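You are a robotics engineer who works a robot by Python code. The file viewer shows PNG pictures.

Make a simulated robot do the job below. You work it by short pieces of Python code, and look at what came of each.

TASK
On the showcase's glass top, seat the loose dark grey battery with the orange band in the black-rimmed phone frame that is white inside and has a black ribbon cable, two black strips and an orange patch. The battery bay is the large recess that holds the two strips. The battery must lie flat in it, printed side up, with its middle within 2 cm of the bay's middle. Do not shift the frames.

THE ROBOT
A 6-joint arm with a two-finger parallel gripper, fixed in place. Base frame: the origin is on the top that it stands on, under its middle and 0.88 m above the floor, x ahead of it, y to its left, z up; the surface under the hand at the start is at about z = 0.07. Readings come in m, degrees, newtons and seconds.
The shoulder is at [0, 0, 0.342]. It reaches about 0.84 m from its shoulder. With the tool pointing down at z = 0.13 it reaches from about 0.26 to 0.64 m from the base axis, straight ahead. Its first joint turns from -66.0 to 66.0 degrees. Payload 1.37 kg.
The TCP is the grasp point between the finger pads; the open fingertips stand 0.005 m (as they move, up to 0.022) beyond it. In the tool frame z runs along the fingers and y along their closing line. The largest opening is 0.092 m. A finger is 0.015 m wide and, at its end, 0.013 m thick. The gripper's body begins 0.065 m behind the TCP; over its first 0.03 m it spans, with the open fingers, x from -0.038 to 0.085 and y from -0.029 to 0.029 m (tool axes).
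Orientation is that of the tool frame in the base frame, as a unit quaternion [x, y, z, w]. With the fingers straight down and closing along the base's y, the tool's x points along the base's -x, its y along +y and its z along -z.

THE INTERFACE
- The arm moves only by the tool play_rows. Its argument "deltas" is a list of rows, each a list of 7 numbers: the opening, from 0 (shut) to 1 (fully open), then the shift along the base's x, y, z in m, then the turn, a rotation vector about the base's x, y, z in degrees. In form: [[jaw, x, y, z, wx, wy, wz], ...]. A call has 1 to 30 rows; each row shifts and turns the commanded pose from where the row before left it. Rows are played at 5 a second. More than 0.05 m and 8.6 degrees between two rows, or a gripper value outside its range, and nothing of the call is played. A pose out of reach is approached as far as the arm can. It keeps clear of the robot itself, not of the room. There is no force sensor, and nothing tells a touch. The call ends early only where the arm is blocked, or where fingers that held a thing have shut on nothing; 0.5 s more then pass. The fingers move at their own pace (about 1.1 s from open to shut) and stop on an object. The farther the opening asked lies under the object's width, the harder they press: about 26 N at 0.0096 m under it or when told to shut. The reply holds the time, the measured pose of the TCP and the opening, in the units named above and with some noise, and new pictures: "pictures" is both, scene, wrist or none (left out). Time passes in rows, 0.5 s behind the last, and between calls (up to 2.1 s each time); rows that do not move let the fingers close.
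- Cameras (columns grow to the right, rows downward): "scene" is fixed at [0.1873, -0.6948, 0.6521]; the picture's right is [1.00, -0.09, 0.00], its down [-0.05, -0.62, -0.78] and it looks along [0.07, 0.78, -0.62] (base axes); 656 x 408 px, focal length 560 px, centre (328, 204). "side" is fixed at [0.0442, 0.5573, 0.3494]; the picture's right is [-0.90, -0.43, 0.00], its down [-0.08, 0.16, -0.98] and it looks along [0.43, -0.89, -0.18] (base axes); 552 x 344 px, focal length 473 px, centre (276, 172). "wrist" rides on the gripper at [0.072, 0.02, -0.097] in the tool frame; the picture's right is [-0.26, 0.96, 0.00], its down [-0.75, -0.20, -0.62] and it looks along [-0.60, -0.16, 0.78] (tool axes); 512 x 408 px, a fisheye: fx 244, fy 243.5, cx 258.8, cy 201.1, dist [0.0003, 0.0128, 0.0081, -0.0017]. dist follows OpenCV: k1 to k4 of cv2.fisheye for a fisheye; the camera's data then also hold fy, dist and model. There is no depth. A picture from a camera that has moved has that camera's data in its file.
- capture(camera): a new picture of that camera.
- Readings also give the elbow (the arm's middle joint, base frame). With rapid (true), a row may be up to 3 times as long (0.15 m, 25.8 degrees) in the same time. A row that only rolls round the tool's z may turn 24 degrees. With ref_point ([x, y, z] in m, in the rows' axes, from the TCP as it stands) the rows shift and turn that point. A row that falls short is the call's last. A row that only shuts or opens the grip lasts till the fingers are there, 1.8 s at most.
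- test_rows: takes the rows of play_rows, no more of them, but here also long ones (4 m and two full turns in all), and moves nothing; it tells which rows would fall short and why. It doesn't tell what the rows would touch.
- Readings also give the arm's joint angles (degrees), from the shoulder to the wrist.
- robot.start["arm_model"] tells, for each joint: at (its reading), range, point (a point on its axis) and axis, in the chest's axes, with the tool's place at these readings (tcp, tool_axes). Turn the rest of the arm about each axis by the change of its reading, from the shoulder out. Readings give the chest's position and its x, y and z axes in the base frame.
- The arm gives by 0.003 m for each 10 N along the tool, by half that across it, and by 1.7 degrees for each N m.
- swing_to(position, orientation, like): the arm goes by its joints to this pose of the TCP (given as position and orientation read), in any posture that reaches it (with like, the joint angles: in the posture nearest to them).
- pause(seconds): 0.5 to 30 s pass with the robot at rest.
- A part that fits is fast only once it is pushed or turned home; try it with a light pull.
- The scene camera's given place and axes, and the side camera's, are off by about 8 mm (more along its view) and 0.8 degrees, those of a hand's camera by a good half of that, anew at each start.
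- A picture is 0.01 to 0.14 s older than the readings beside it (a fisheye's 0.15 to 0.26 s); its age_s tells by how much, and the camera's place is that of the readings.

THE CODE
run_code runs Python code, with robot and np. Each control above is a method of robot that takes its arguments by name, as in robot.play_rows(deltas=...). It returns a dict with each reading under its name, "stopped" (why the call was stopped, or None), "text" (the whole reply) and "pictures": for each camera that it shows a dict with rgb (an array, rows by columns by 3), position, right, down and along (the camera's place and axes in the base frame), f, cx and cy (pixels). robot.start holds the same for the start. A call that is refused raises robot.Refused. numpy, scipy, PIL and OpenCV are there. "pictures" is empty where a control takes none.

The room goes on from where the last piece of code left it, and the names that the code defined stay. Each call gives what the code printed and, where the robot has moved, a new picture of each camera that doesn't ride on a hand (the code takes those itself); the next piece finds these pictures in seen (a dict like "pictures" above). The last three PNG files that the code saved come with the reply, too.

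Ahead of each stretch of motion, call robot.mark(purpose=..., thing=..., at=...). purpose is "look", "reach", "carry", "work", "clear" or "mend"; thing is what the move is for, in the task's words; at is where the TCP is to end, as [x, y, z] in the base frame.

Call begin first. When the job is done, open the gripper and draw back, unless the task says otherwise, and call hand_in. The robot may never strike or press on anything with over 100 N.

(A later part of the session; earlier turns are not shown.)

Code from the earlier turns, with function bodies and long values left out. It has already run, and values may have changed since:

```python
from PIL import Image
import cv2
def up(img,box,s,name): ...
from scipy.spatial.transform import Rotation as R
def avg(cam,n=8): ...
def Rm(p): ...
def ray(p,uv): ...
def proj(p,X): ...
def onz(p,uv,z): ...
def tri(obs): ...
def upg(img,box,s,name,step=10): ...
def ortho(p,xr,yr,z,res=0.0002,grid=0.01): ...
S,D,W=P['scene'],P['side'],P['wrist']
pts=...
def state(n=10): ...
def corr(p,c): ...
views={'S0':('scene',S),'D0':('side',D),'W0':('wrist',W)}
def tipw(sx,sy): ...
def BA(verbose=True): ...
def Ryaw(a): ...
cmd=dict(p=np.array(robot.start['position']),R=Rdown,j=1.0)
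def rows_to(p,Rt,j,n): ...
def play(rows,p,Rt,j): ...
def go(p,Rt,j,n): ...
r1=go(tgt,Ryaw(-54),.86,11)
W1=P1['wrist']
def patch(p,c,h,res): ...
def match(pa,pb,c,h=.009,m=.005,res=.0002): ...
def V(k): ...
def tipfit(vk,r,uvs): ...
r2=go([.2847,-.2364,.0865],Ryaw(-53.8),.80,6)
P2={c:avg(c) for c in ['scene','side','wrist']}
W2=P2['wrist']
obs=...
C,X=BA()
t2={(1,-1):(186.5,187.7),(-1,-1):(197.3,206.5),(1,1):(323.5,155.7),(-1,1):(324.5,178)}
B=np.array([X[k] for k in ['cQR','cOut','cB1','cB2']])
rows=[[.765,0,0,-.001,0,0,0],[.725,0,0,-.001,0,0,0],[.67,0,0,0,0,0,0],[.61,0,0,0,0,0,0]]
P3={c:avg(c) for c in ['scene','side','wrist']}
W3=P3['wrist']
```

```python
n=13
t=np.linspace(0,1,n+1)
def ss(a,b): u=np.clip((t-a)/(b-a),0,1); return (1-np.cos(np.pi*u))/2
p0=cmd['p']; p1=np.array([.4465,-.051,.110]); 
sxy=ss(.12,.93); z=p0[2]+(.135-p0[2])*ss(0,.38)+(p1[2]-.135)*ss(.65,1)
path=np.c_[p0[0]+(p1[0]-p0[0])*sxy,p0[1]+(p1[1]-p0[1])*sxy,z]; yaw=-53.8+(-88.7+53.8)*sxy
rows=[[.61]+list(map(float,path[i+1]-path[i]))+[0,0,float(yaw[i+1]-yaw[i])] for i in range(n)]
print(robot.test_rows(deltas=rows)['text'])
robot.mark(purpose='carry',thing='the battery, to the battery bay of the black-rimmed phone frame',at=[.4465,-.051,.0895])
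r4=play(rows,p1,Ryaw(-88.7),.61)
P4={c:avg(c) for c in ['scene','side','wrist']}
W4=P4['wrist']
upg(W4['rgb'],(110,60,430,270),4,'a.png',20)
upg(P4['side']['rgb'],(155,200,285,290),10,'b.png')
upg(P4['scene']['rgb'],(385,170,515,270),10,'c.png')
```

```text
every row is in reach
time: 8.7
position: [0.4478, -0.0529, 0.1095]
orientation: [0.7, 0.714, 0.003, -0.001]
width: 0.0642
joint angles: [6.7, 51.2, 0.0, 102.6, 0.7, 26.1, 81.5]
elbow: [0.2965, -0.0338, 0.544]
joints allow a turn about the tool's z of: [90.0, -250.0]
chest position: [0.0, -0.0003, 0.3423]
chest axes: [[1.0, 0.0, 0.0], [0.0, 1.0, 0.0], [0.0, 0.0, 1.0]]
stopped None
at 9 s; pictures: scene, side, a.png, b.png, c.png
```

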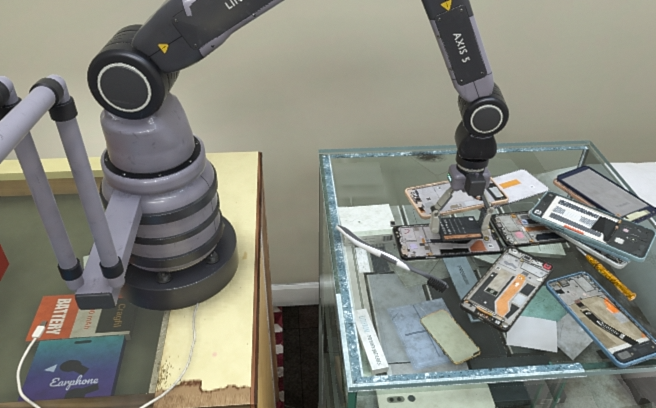

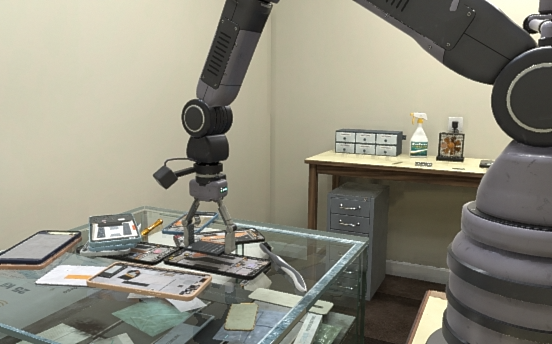

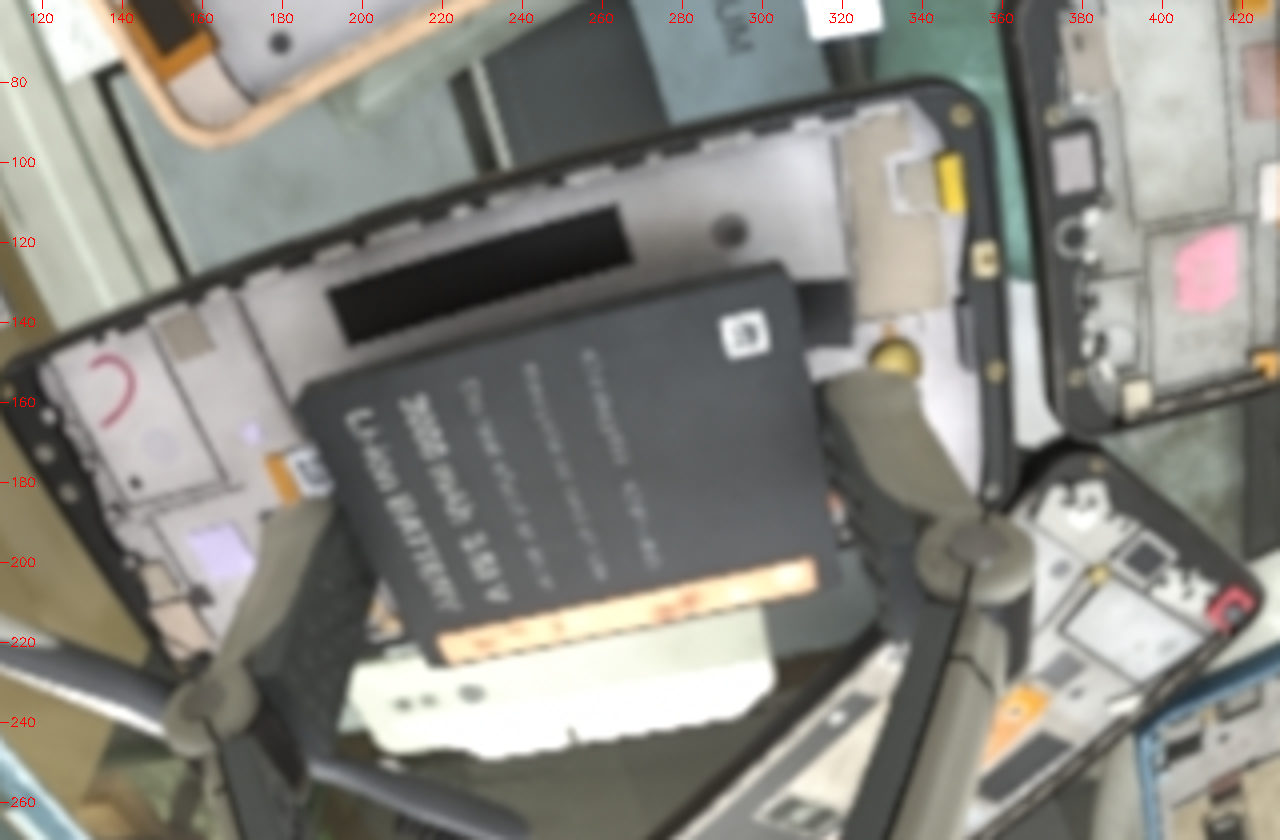

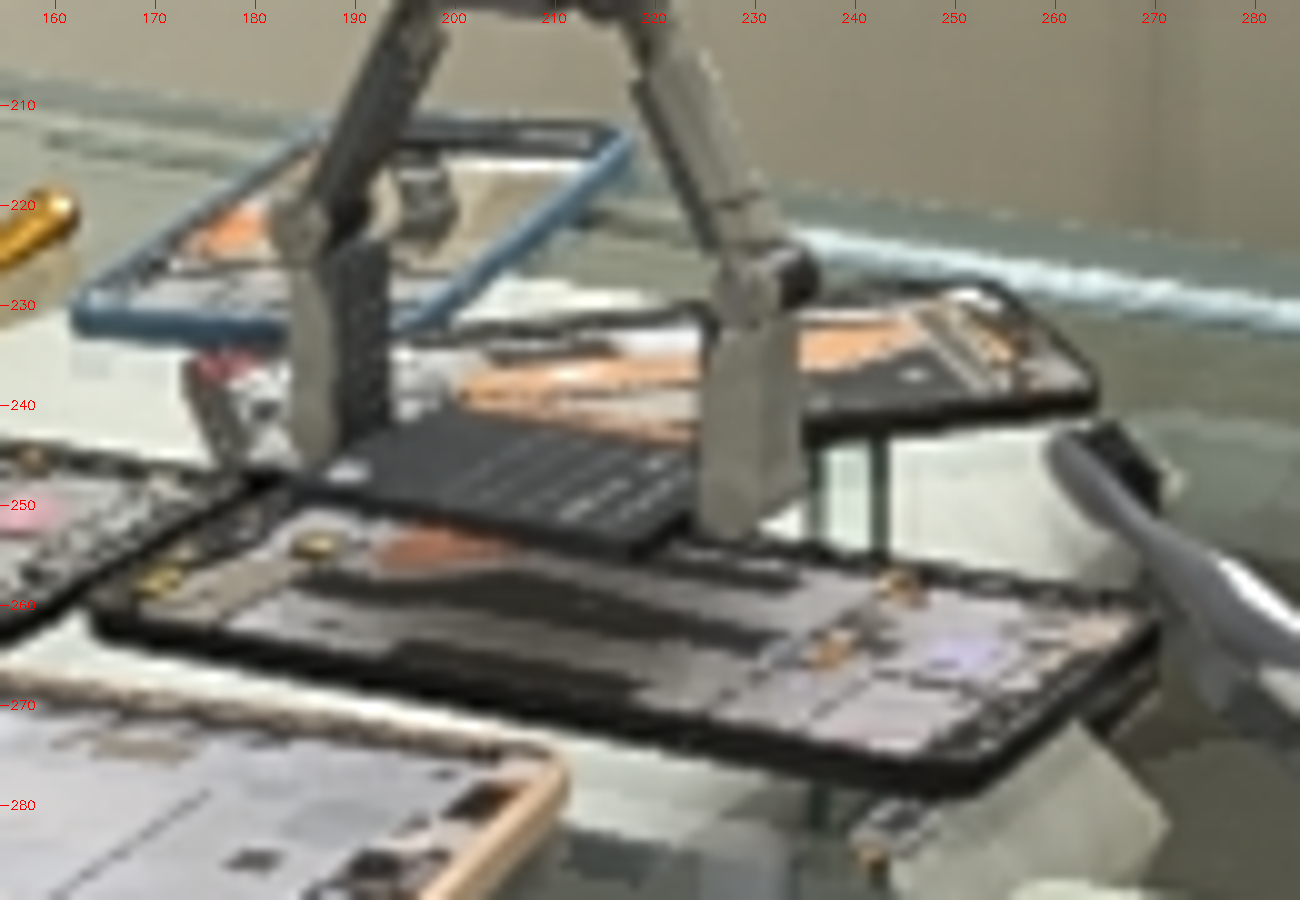

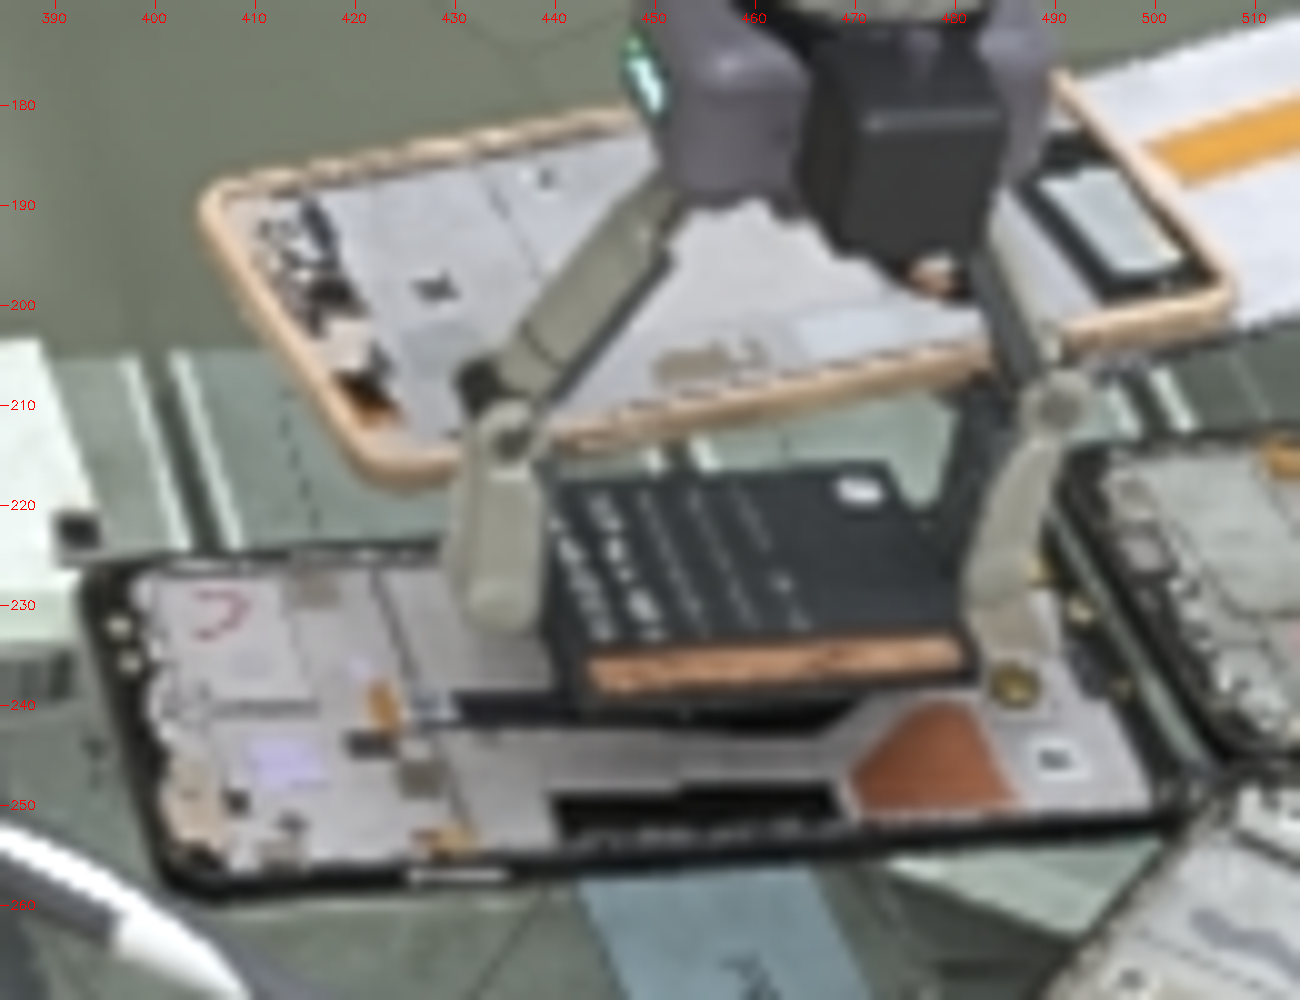

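```python
views['W4']=('wrist',W4); views['D4']=('side',P4['side']); views['S4']=('scene',P4['scene'])
obs+=[('W4','hole',(292.3,117.5),.5),('W4','coin',(333.3,149.8),.8),('W4','lil',(164.8,198),1),
('W4','hqr',(295.6,143),.5),('S4','hqr',(470.4,218.5),.4),('D4','hqr',(189.4,246.5),.4)]
for i,c in enumerate([(.420,-.026,.0703),(.459,-.025,.0703),(.377,-.027,.071)]):
    c=np.array(c); 
    m1=match(V('W4'),V('W0'),c,h=.006); m2=match(V('W4'),V('S0'),c,h=.006); print(m1[0],m1[2],m2[0],m2[2])
    if min(m1[0],m2[0])>.7: obs+=[('W4','g%d'%i,proj(V('W4'),c),.5),('W0','g%d'%i,m1[1],.5),('S0','g%d'%i,m2[1],.5)]
C,X=BA()
hb=np.array([onz(V('W4'),uv,X['hqr'][2]) for uv in [(307,127.7),(182.2,160),(218,227.3),(319.7,206)]]); print(hb,hb.mean(0))
im=ortho(V('W4'),(.34,.54),(-.105,-.005),.0705,.0002,.01)
im2=ortho(V('S0'),(.34,.54),(-.105,-.005),.0705,.0002,.01)
for m in (im,im2): cv2.polylines(m,[np.c_[(hb[:,0]-.34)/.0002,(-.005-hb[:,1])/.0002].astype(np.int32)],True,(0,255,0),1)
Image.fromarray(np.vstack([im,im2])).save('a.png')
```

```text
0.9396048784255981 [0.0014 0.0008 0.    ] 0.9124721884727478 [0.0006 0.001  0.    ]
0.9317578077316284 [0.0006 0.0012 0.    ] 0.9156175255775452 [0.0008 0.0008 0.    ]
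0.8451323509216309 [0.0006 0.     0.    ] 0.8553046584129333 [-0.0002 -0.001   0.    ]
cost 20.278172167798242 198
[[-0.3 -1.9  4. ]
 [ 5.9 -0.4 -4.2]
 [ 1.3 -1.8  4.3]] [[ 0.42  0.27 -0.76]
 [-0.25 -0.01 -0.45]
 [-0.28  0.19  0.18]]
cB1 [ 274.2 -276.1   71.5] [0.5 0.8 1. ]
cB2 [ 325.2 -238.3   71.7] [0.6 0.6 1. ]
cOut [ 244.3 -236.1   71.6] [0.4 0.6 1. ]
cQR [ 296.1 -198.9   71.1] [0.5 0.5 1.1]
coin [496.  -54.   72.5] [0.5 0.6 1. ]
dot [442.8 -54.8  72. ] [0.7 0.7 0.9]
f0 [ 453.6 -184.5   72.1] [0.9 0.5 1.1]
f1 [ 468.9 -164.3   72.4] [0.9 0.6 1.1]
f2 [ 510.  -155.4   72.3] [1.  0.7 1.1]
f3 [ 480.6 -135.6   72.6] [1.  0.7 1.1]
f4 [ 502.7 -185.5   72.3] [1.  0.6 1.1]
g0 [420.3 -25.5  71.5] [0.4 0.4 0.8]
g1 [459.  -24.5  71.4] [0.4 0.5 0.9]
g2 [376.9 -26.9  71. ] [0.5 0.5 0.7]
hole [474.8 -28.6  71.7] [0.4 0.4 0.8]
hole2 [497.6 -69.7  71.1] [0.7 0.7 1. ]
hqr [472.6 -32.7  96.3] [0.4 0.5 0.8]
lil [377.9 -63.2  71.6] [0.5 0.6 0.7]
or [396.1 -52.1  72.6] [0.6 0.7 0.9]
or2 [399.5 -81.6  72.2] [0.6 0.7 0.9]
qr [ 294.5 -207.9   71.9] [0.4 0.4 0.9]
tipA [ 311.3 -209.4   72.9] [0.6 0.5 1. ]
tipB [ 318.9 -221.2   72.7] [0.7 0.6 1.1]
[ 0.5 -1.   1.2 -0.9 -0.8  0.1  0.1  1.   0.  -0.2 -0.3  0.3 -0.7 -0.9
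 -0.6 -0.4  0.9 -0.7]
[[ 0.47907831 -0.02602606  0.09632347]
 [ 0.41566485 -0.02741047  0.09632347]
 [ 0.41749824 -0.07681     0.09632347]
 [ 0.48004487 -0.07511636  0.09632347]] [ 0.44807157 -0.05134072  0.09632347]
at 9 s; pictures: a.png
```

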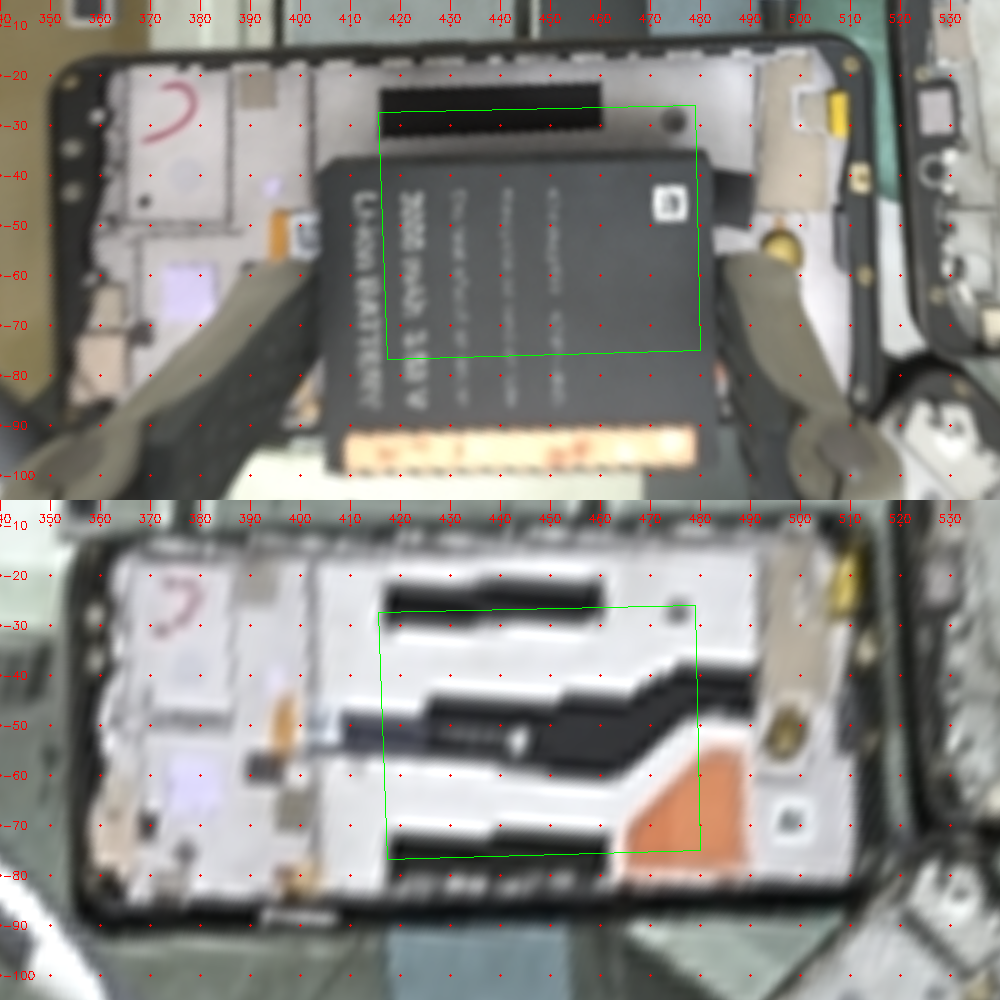

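```python
tgt=cmd['p']+[-.0012,0,-.0198]
robot.mark(purpose='carry',thing='the battery, into the battery bay',at=list(map(float,tgt)))
r5=go(tgt,cmd['R'],.61,5)
P5={c:avg(c) for c in ['scene','side','wrist']}
W5=P5['wrist']
upg(W5['rgb'],(90,60,410,270),4,'a.png',20)
upg(P5['side']['rgb'],(155,200,285,290),10,'b.png')
upg(P5['scene']['rgb'],(385,170,515,270),10,'c.png')
```

```text
time: 10.0
position: [0.446, -0.0514, 0.0909]
orientation: [0.7, 0.714, 0.003, -0.001]
width: 0.0642
joint angles: [6.6, 53.5, 0.0, 102.8, 0.7, 23.6, 81.4]
elbow: [0.304, -0.035, 0.5304]
joints allow a turn about the tool's z of: [90.0, -250.0]
chest position: [0.0, -0.0003, 0.3423]
chest axes: [[1.0, 0.0, 0.0], [0.0, 1.0, 0.0], [0.0, 0.0, 1.0]]
stopped None
at 10 s; pictures: scene, side, a.png, b.png, c.png
```

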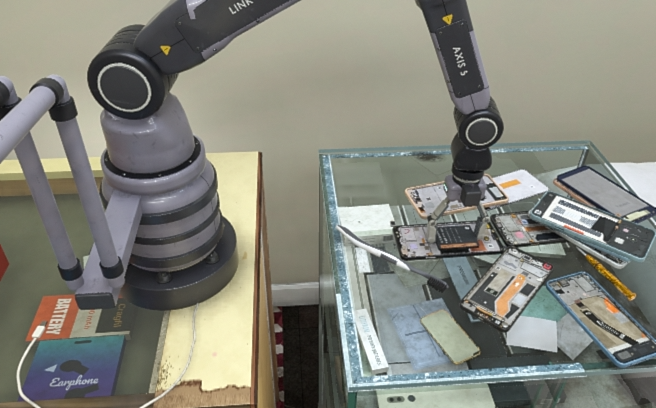

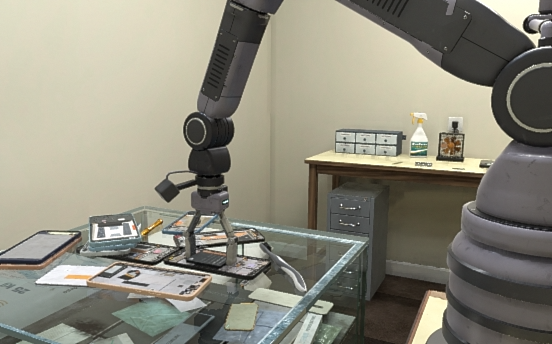

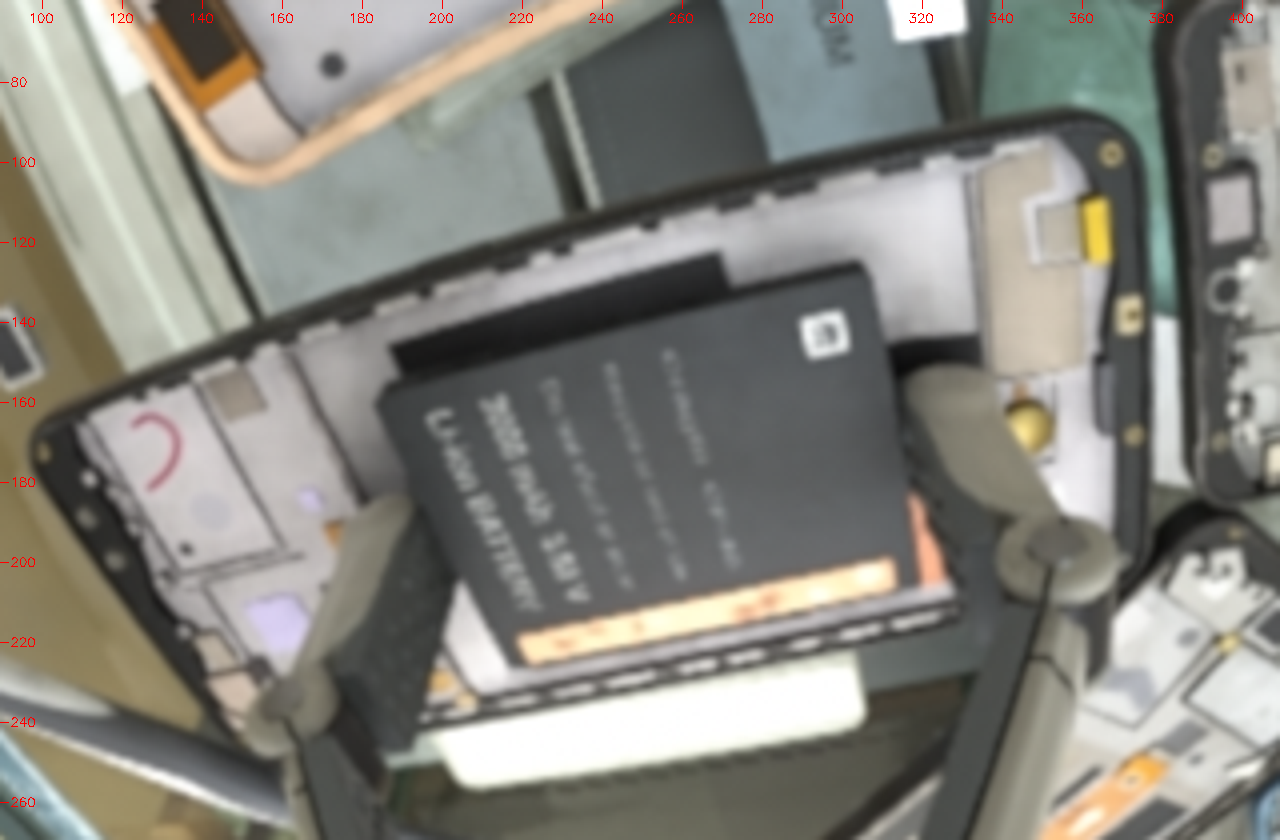

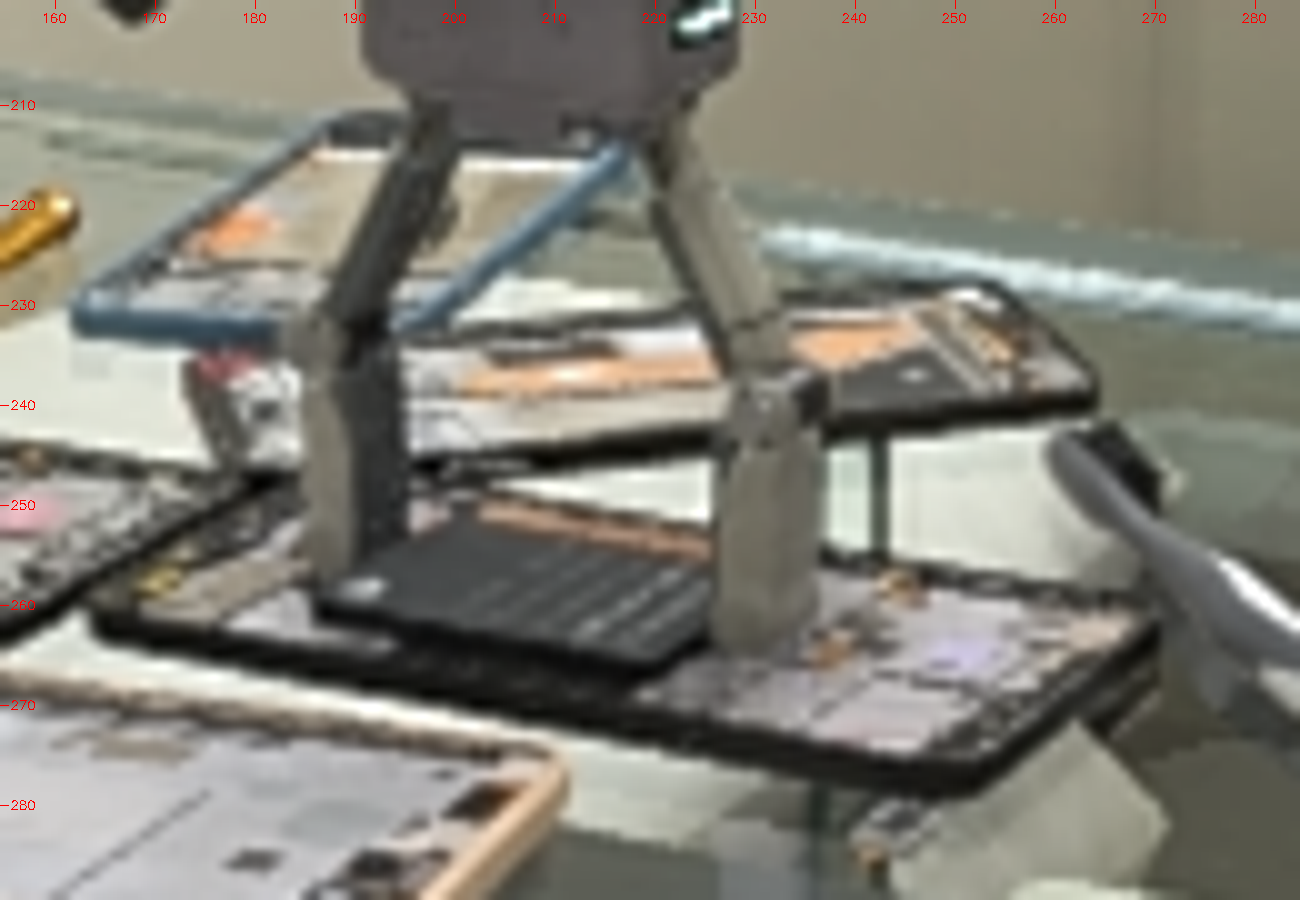

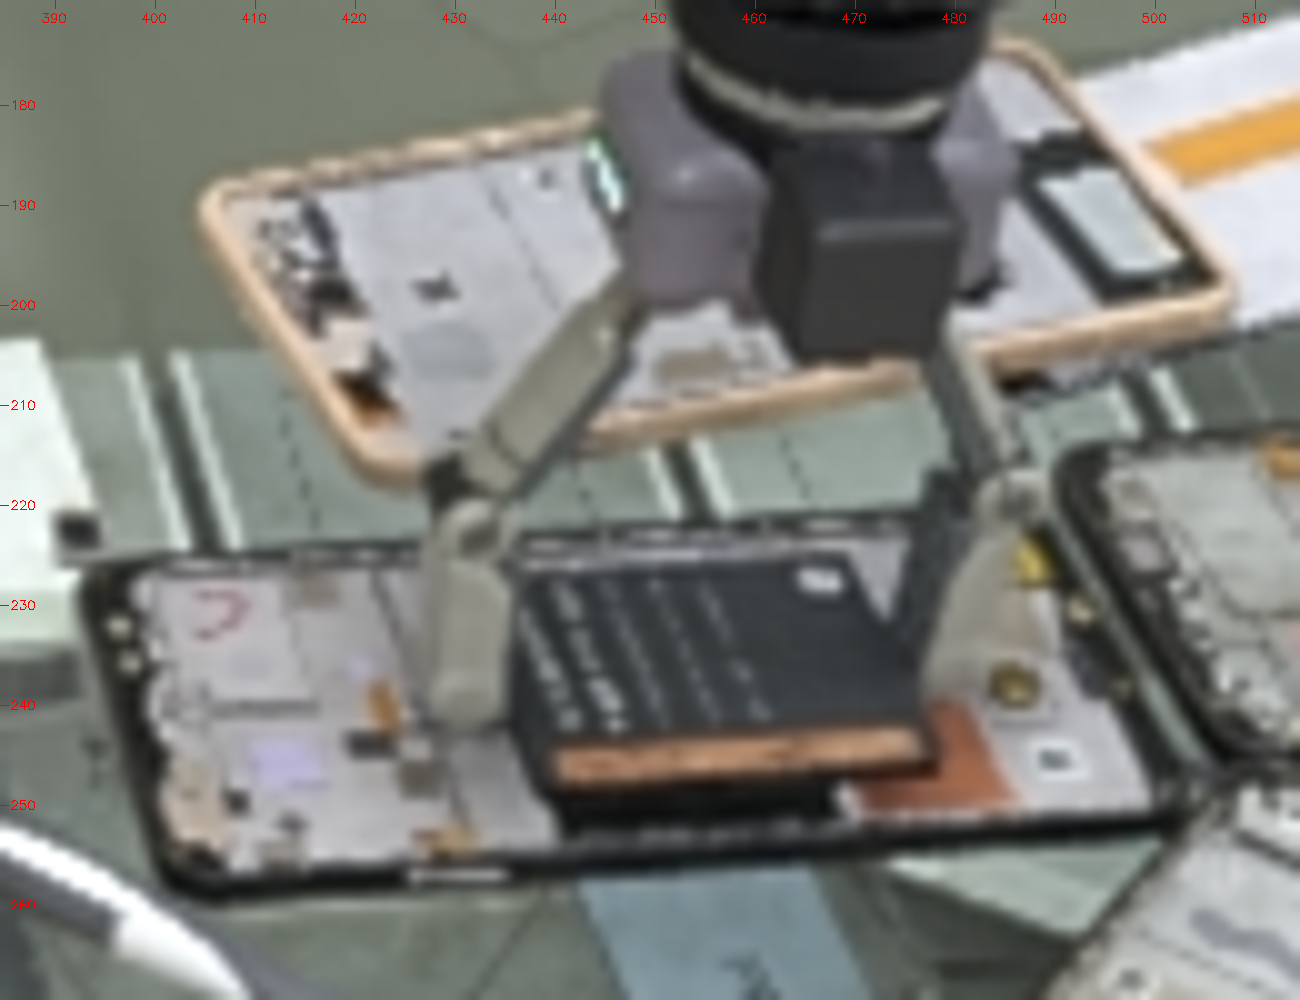

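```python
views['W5']=('wrist',W5); views['D5']=('side',P5['side']); views['S5']=('scene',P5['scene'])
def blob(p,uv,h):
    g=p['rgb'].astype(float).mean(2); u,v=int(round(uv[0])),int(round(uv[1])); a=g[v-h[1]:v+h[1]+1,u-h[0]:u+h[0]+1]
    w=np.clip(a-(np.percentile(a,25)+15),0,None); yy,xx=np.mgrid[-h[1]:h[1]+1,-h[0]:h[0]+1]
    return np.array([u+(w*xx).sum()/w.sum(),v+(w*yy).sum()/w.sum()])
o=[(V('W5'),(295.6,143)),(V('S5'),(466.5,227.4)),(V('D5'),(191.1,258.2))]
print(tri(o)); print(tri(o[1:]))
print(tri([(V('S4'),(470.4,218.5)),(V('D4'),(189.4,246.5))]))
print(tri([(V('S0'),pts['hole'][0]),(V('D0'),pts['hole'][1])]),tri([(V('S0'),pts['dot'][0]),(V('D0'),pts['dot'][1])]))
print(W5['position']-W4['position'], W5['position'][2]-W3['position'][2])
```

```text
(array([ 0.47002938, -0.03276487,  0.07764625]), [array([ 0.2, -1.2]), array([-0. ,  0.2]), array([ 0.2, -0.3])])
(array([ 0.47016669, -0.03221715,  0.07739184]), [array([-0. ,  0.1]), array([-0.1, -0. ])])
(array([ 0.47319491, -0.03285787,  0.09620931]), [array([ 0., -0.]), array([0. , 0.1])])
(array([ 0.47479295, -0.02822979,  0.07150174]), [array([-0.,  0.]), array([-0.,  0.])]) (array([ 0.44274155, -0.0544207 ,  0.0719205 ]), [array([-0.1,  0.1]), array([-0.1, -0. ])])
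[-2.50e-03 -1.00e-04 -1.75e-02] 0.0063
at 10 s; pictures: none, as the robot has not moved
```

```python
tgt=cmd['p']+[0,0,.11]
robot.mark(purpose='clear',thing='the battery seated in the bay',at=list(map(float,tgt)))
cmd['j']=.79
rows=[[.79,0,0,0,0,0,0]]+rows_to(tgt,cmd['R'],1.0,7)
rows=[[min(1.0,r[0])]+r[1:] for r in rows]
r6=play(rows,tgt,cmd['R'],1.0)
P6={c:avg(c) for c in ['scene','side','wrist']}
views['W6']=('wrist',P6['wrist']); views['D6']=('side',P6['side']); views['S6']=('scene',P6['scene'])
Image.fromarray(np.vstack([ortho(V(k),(.34,.54),(-.105,-.005),.074,.0002,.01) for k in ('W6','S6','S0')])).save('a.png')
upg(P6['side']['rgb'],(155,225,285,290),10,'b.png')
d=np.abs(P6['scene']['rgb'].astype(int)-S['rgb']).clip(0,85).astype(np.uint8)*3
up(d,(320,140,656,408),3,'c.png')
```

```text
time: 12.2
position: [0.4455, -0.0526, 0.2013]
orientation: [0.699, 0.716, 0.001, 0.002]
width: 0.091
joint angles: [6.6, 39.5, 0.0, 102.8, 0.0, 37.5, 82.1]
elbow: [0.253, -0.0289, 0.6011]
joints allow a turn about the tool's z of: [90.0, -250.0]
chest position: [0.0, -0.0003, 0.3423]
chest axes: [[1.0, 0.0, 0.0], [0.0, 1.0, 0.0], [0.0, 0.0, 1.0]]
stopped None
at 12 s; pictures: scene, side, a.png, b.png, c.png
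```

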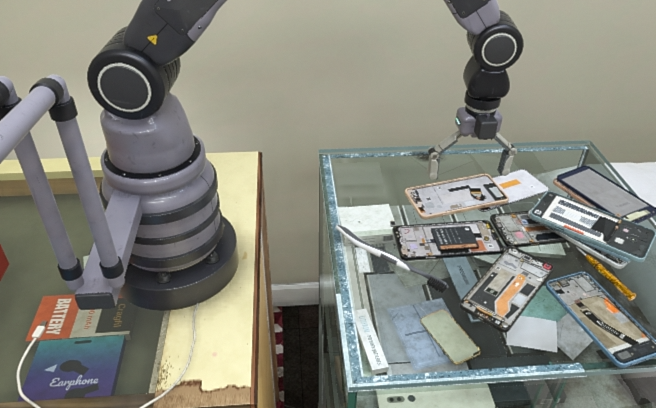

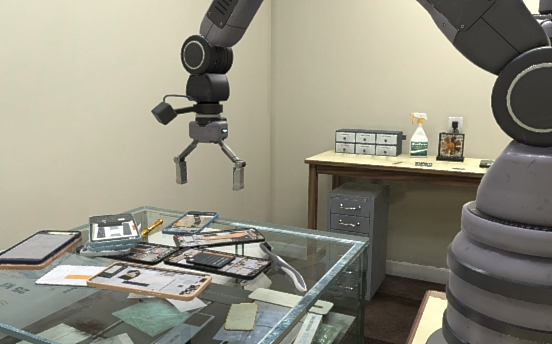

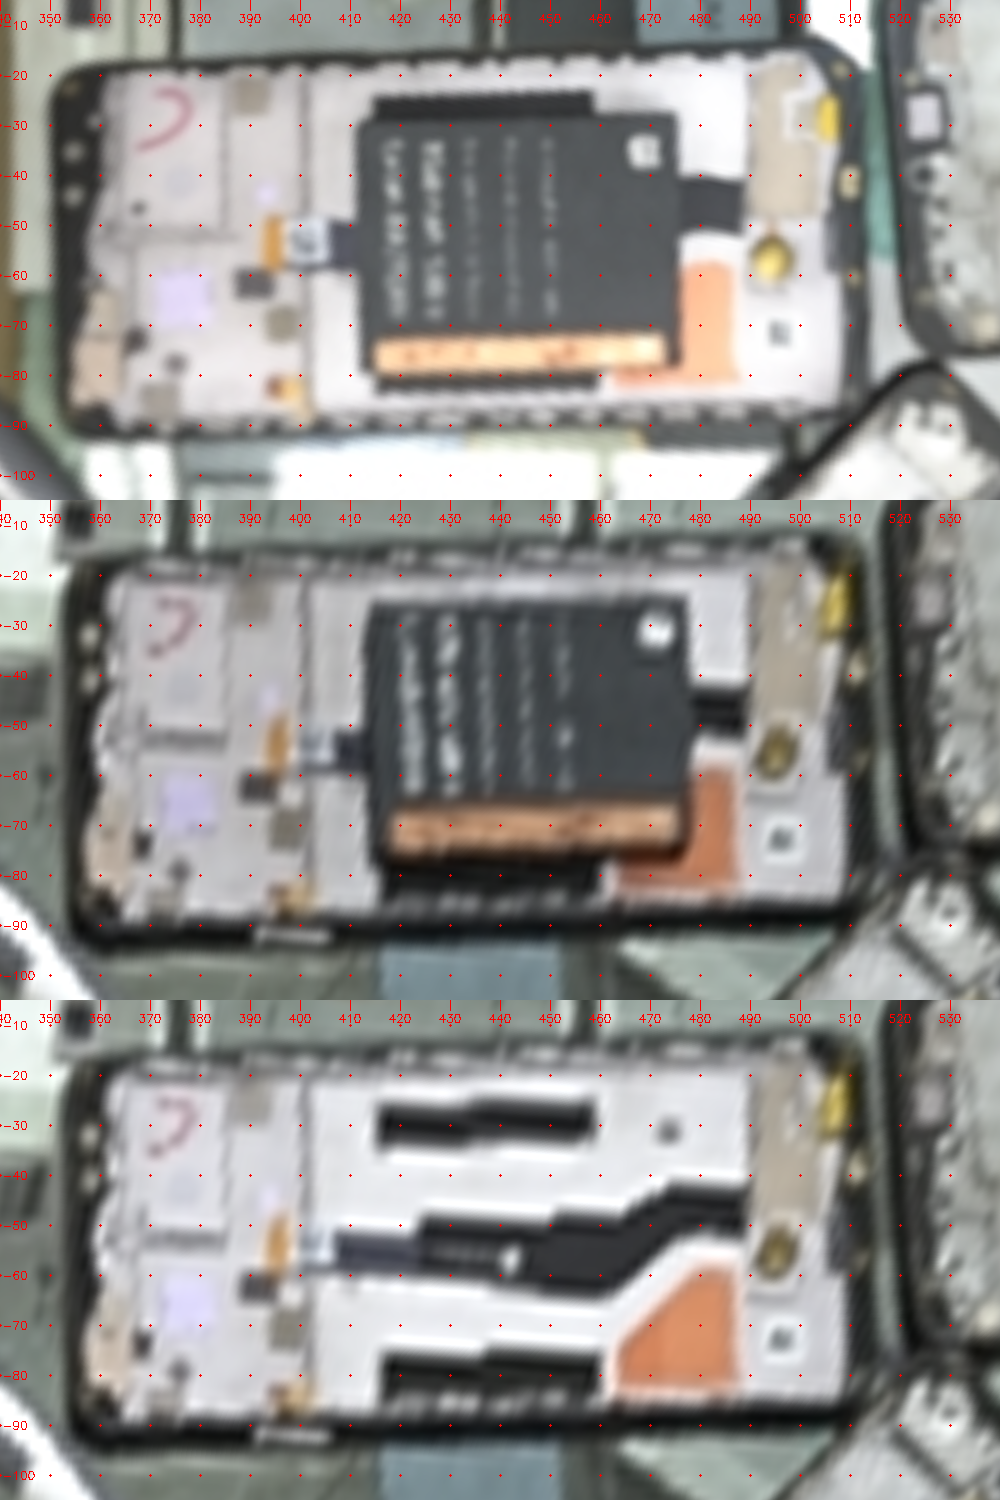

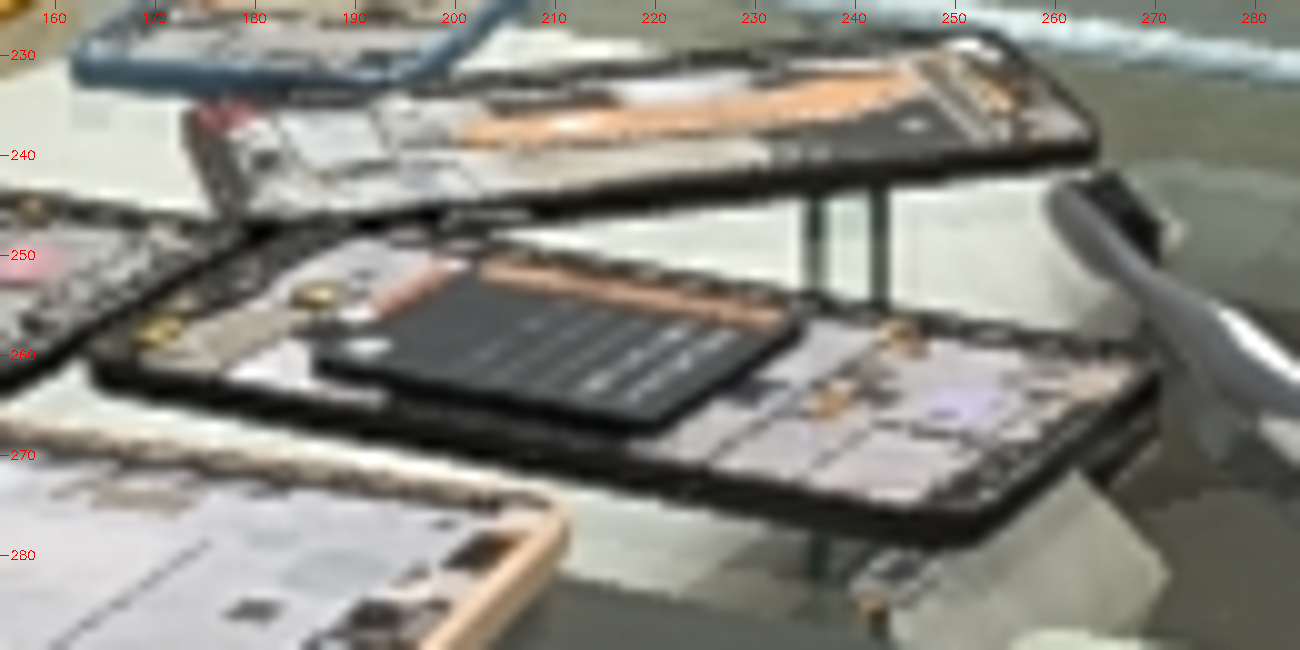

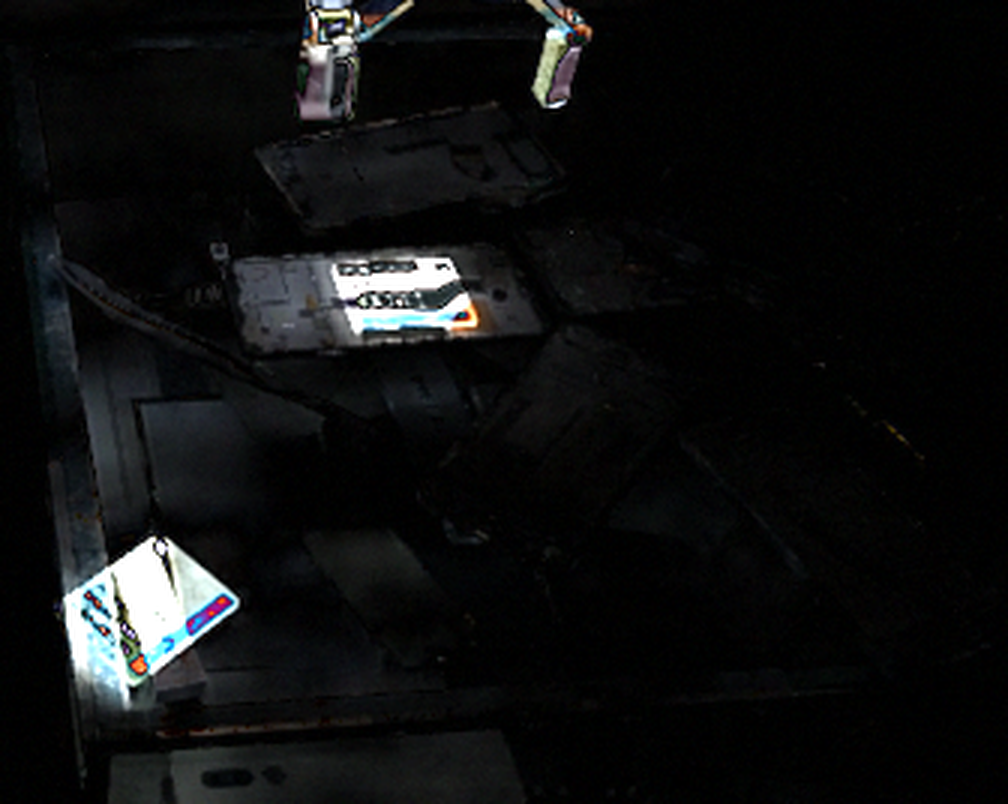

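Request:
hand_in()

```text
Handed in.
```

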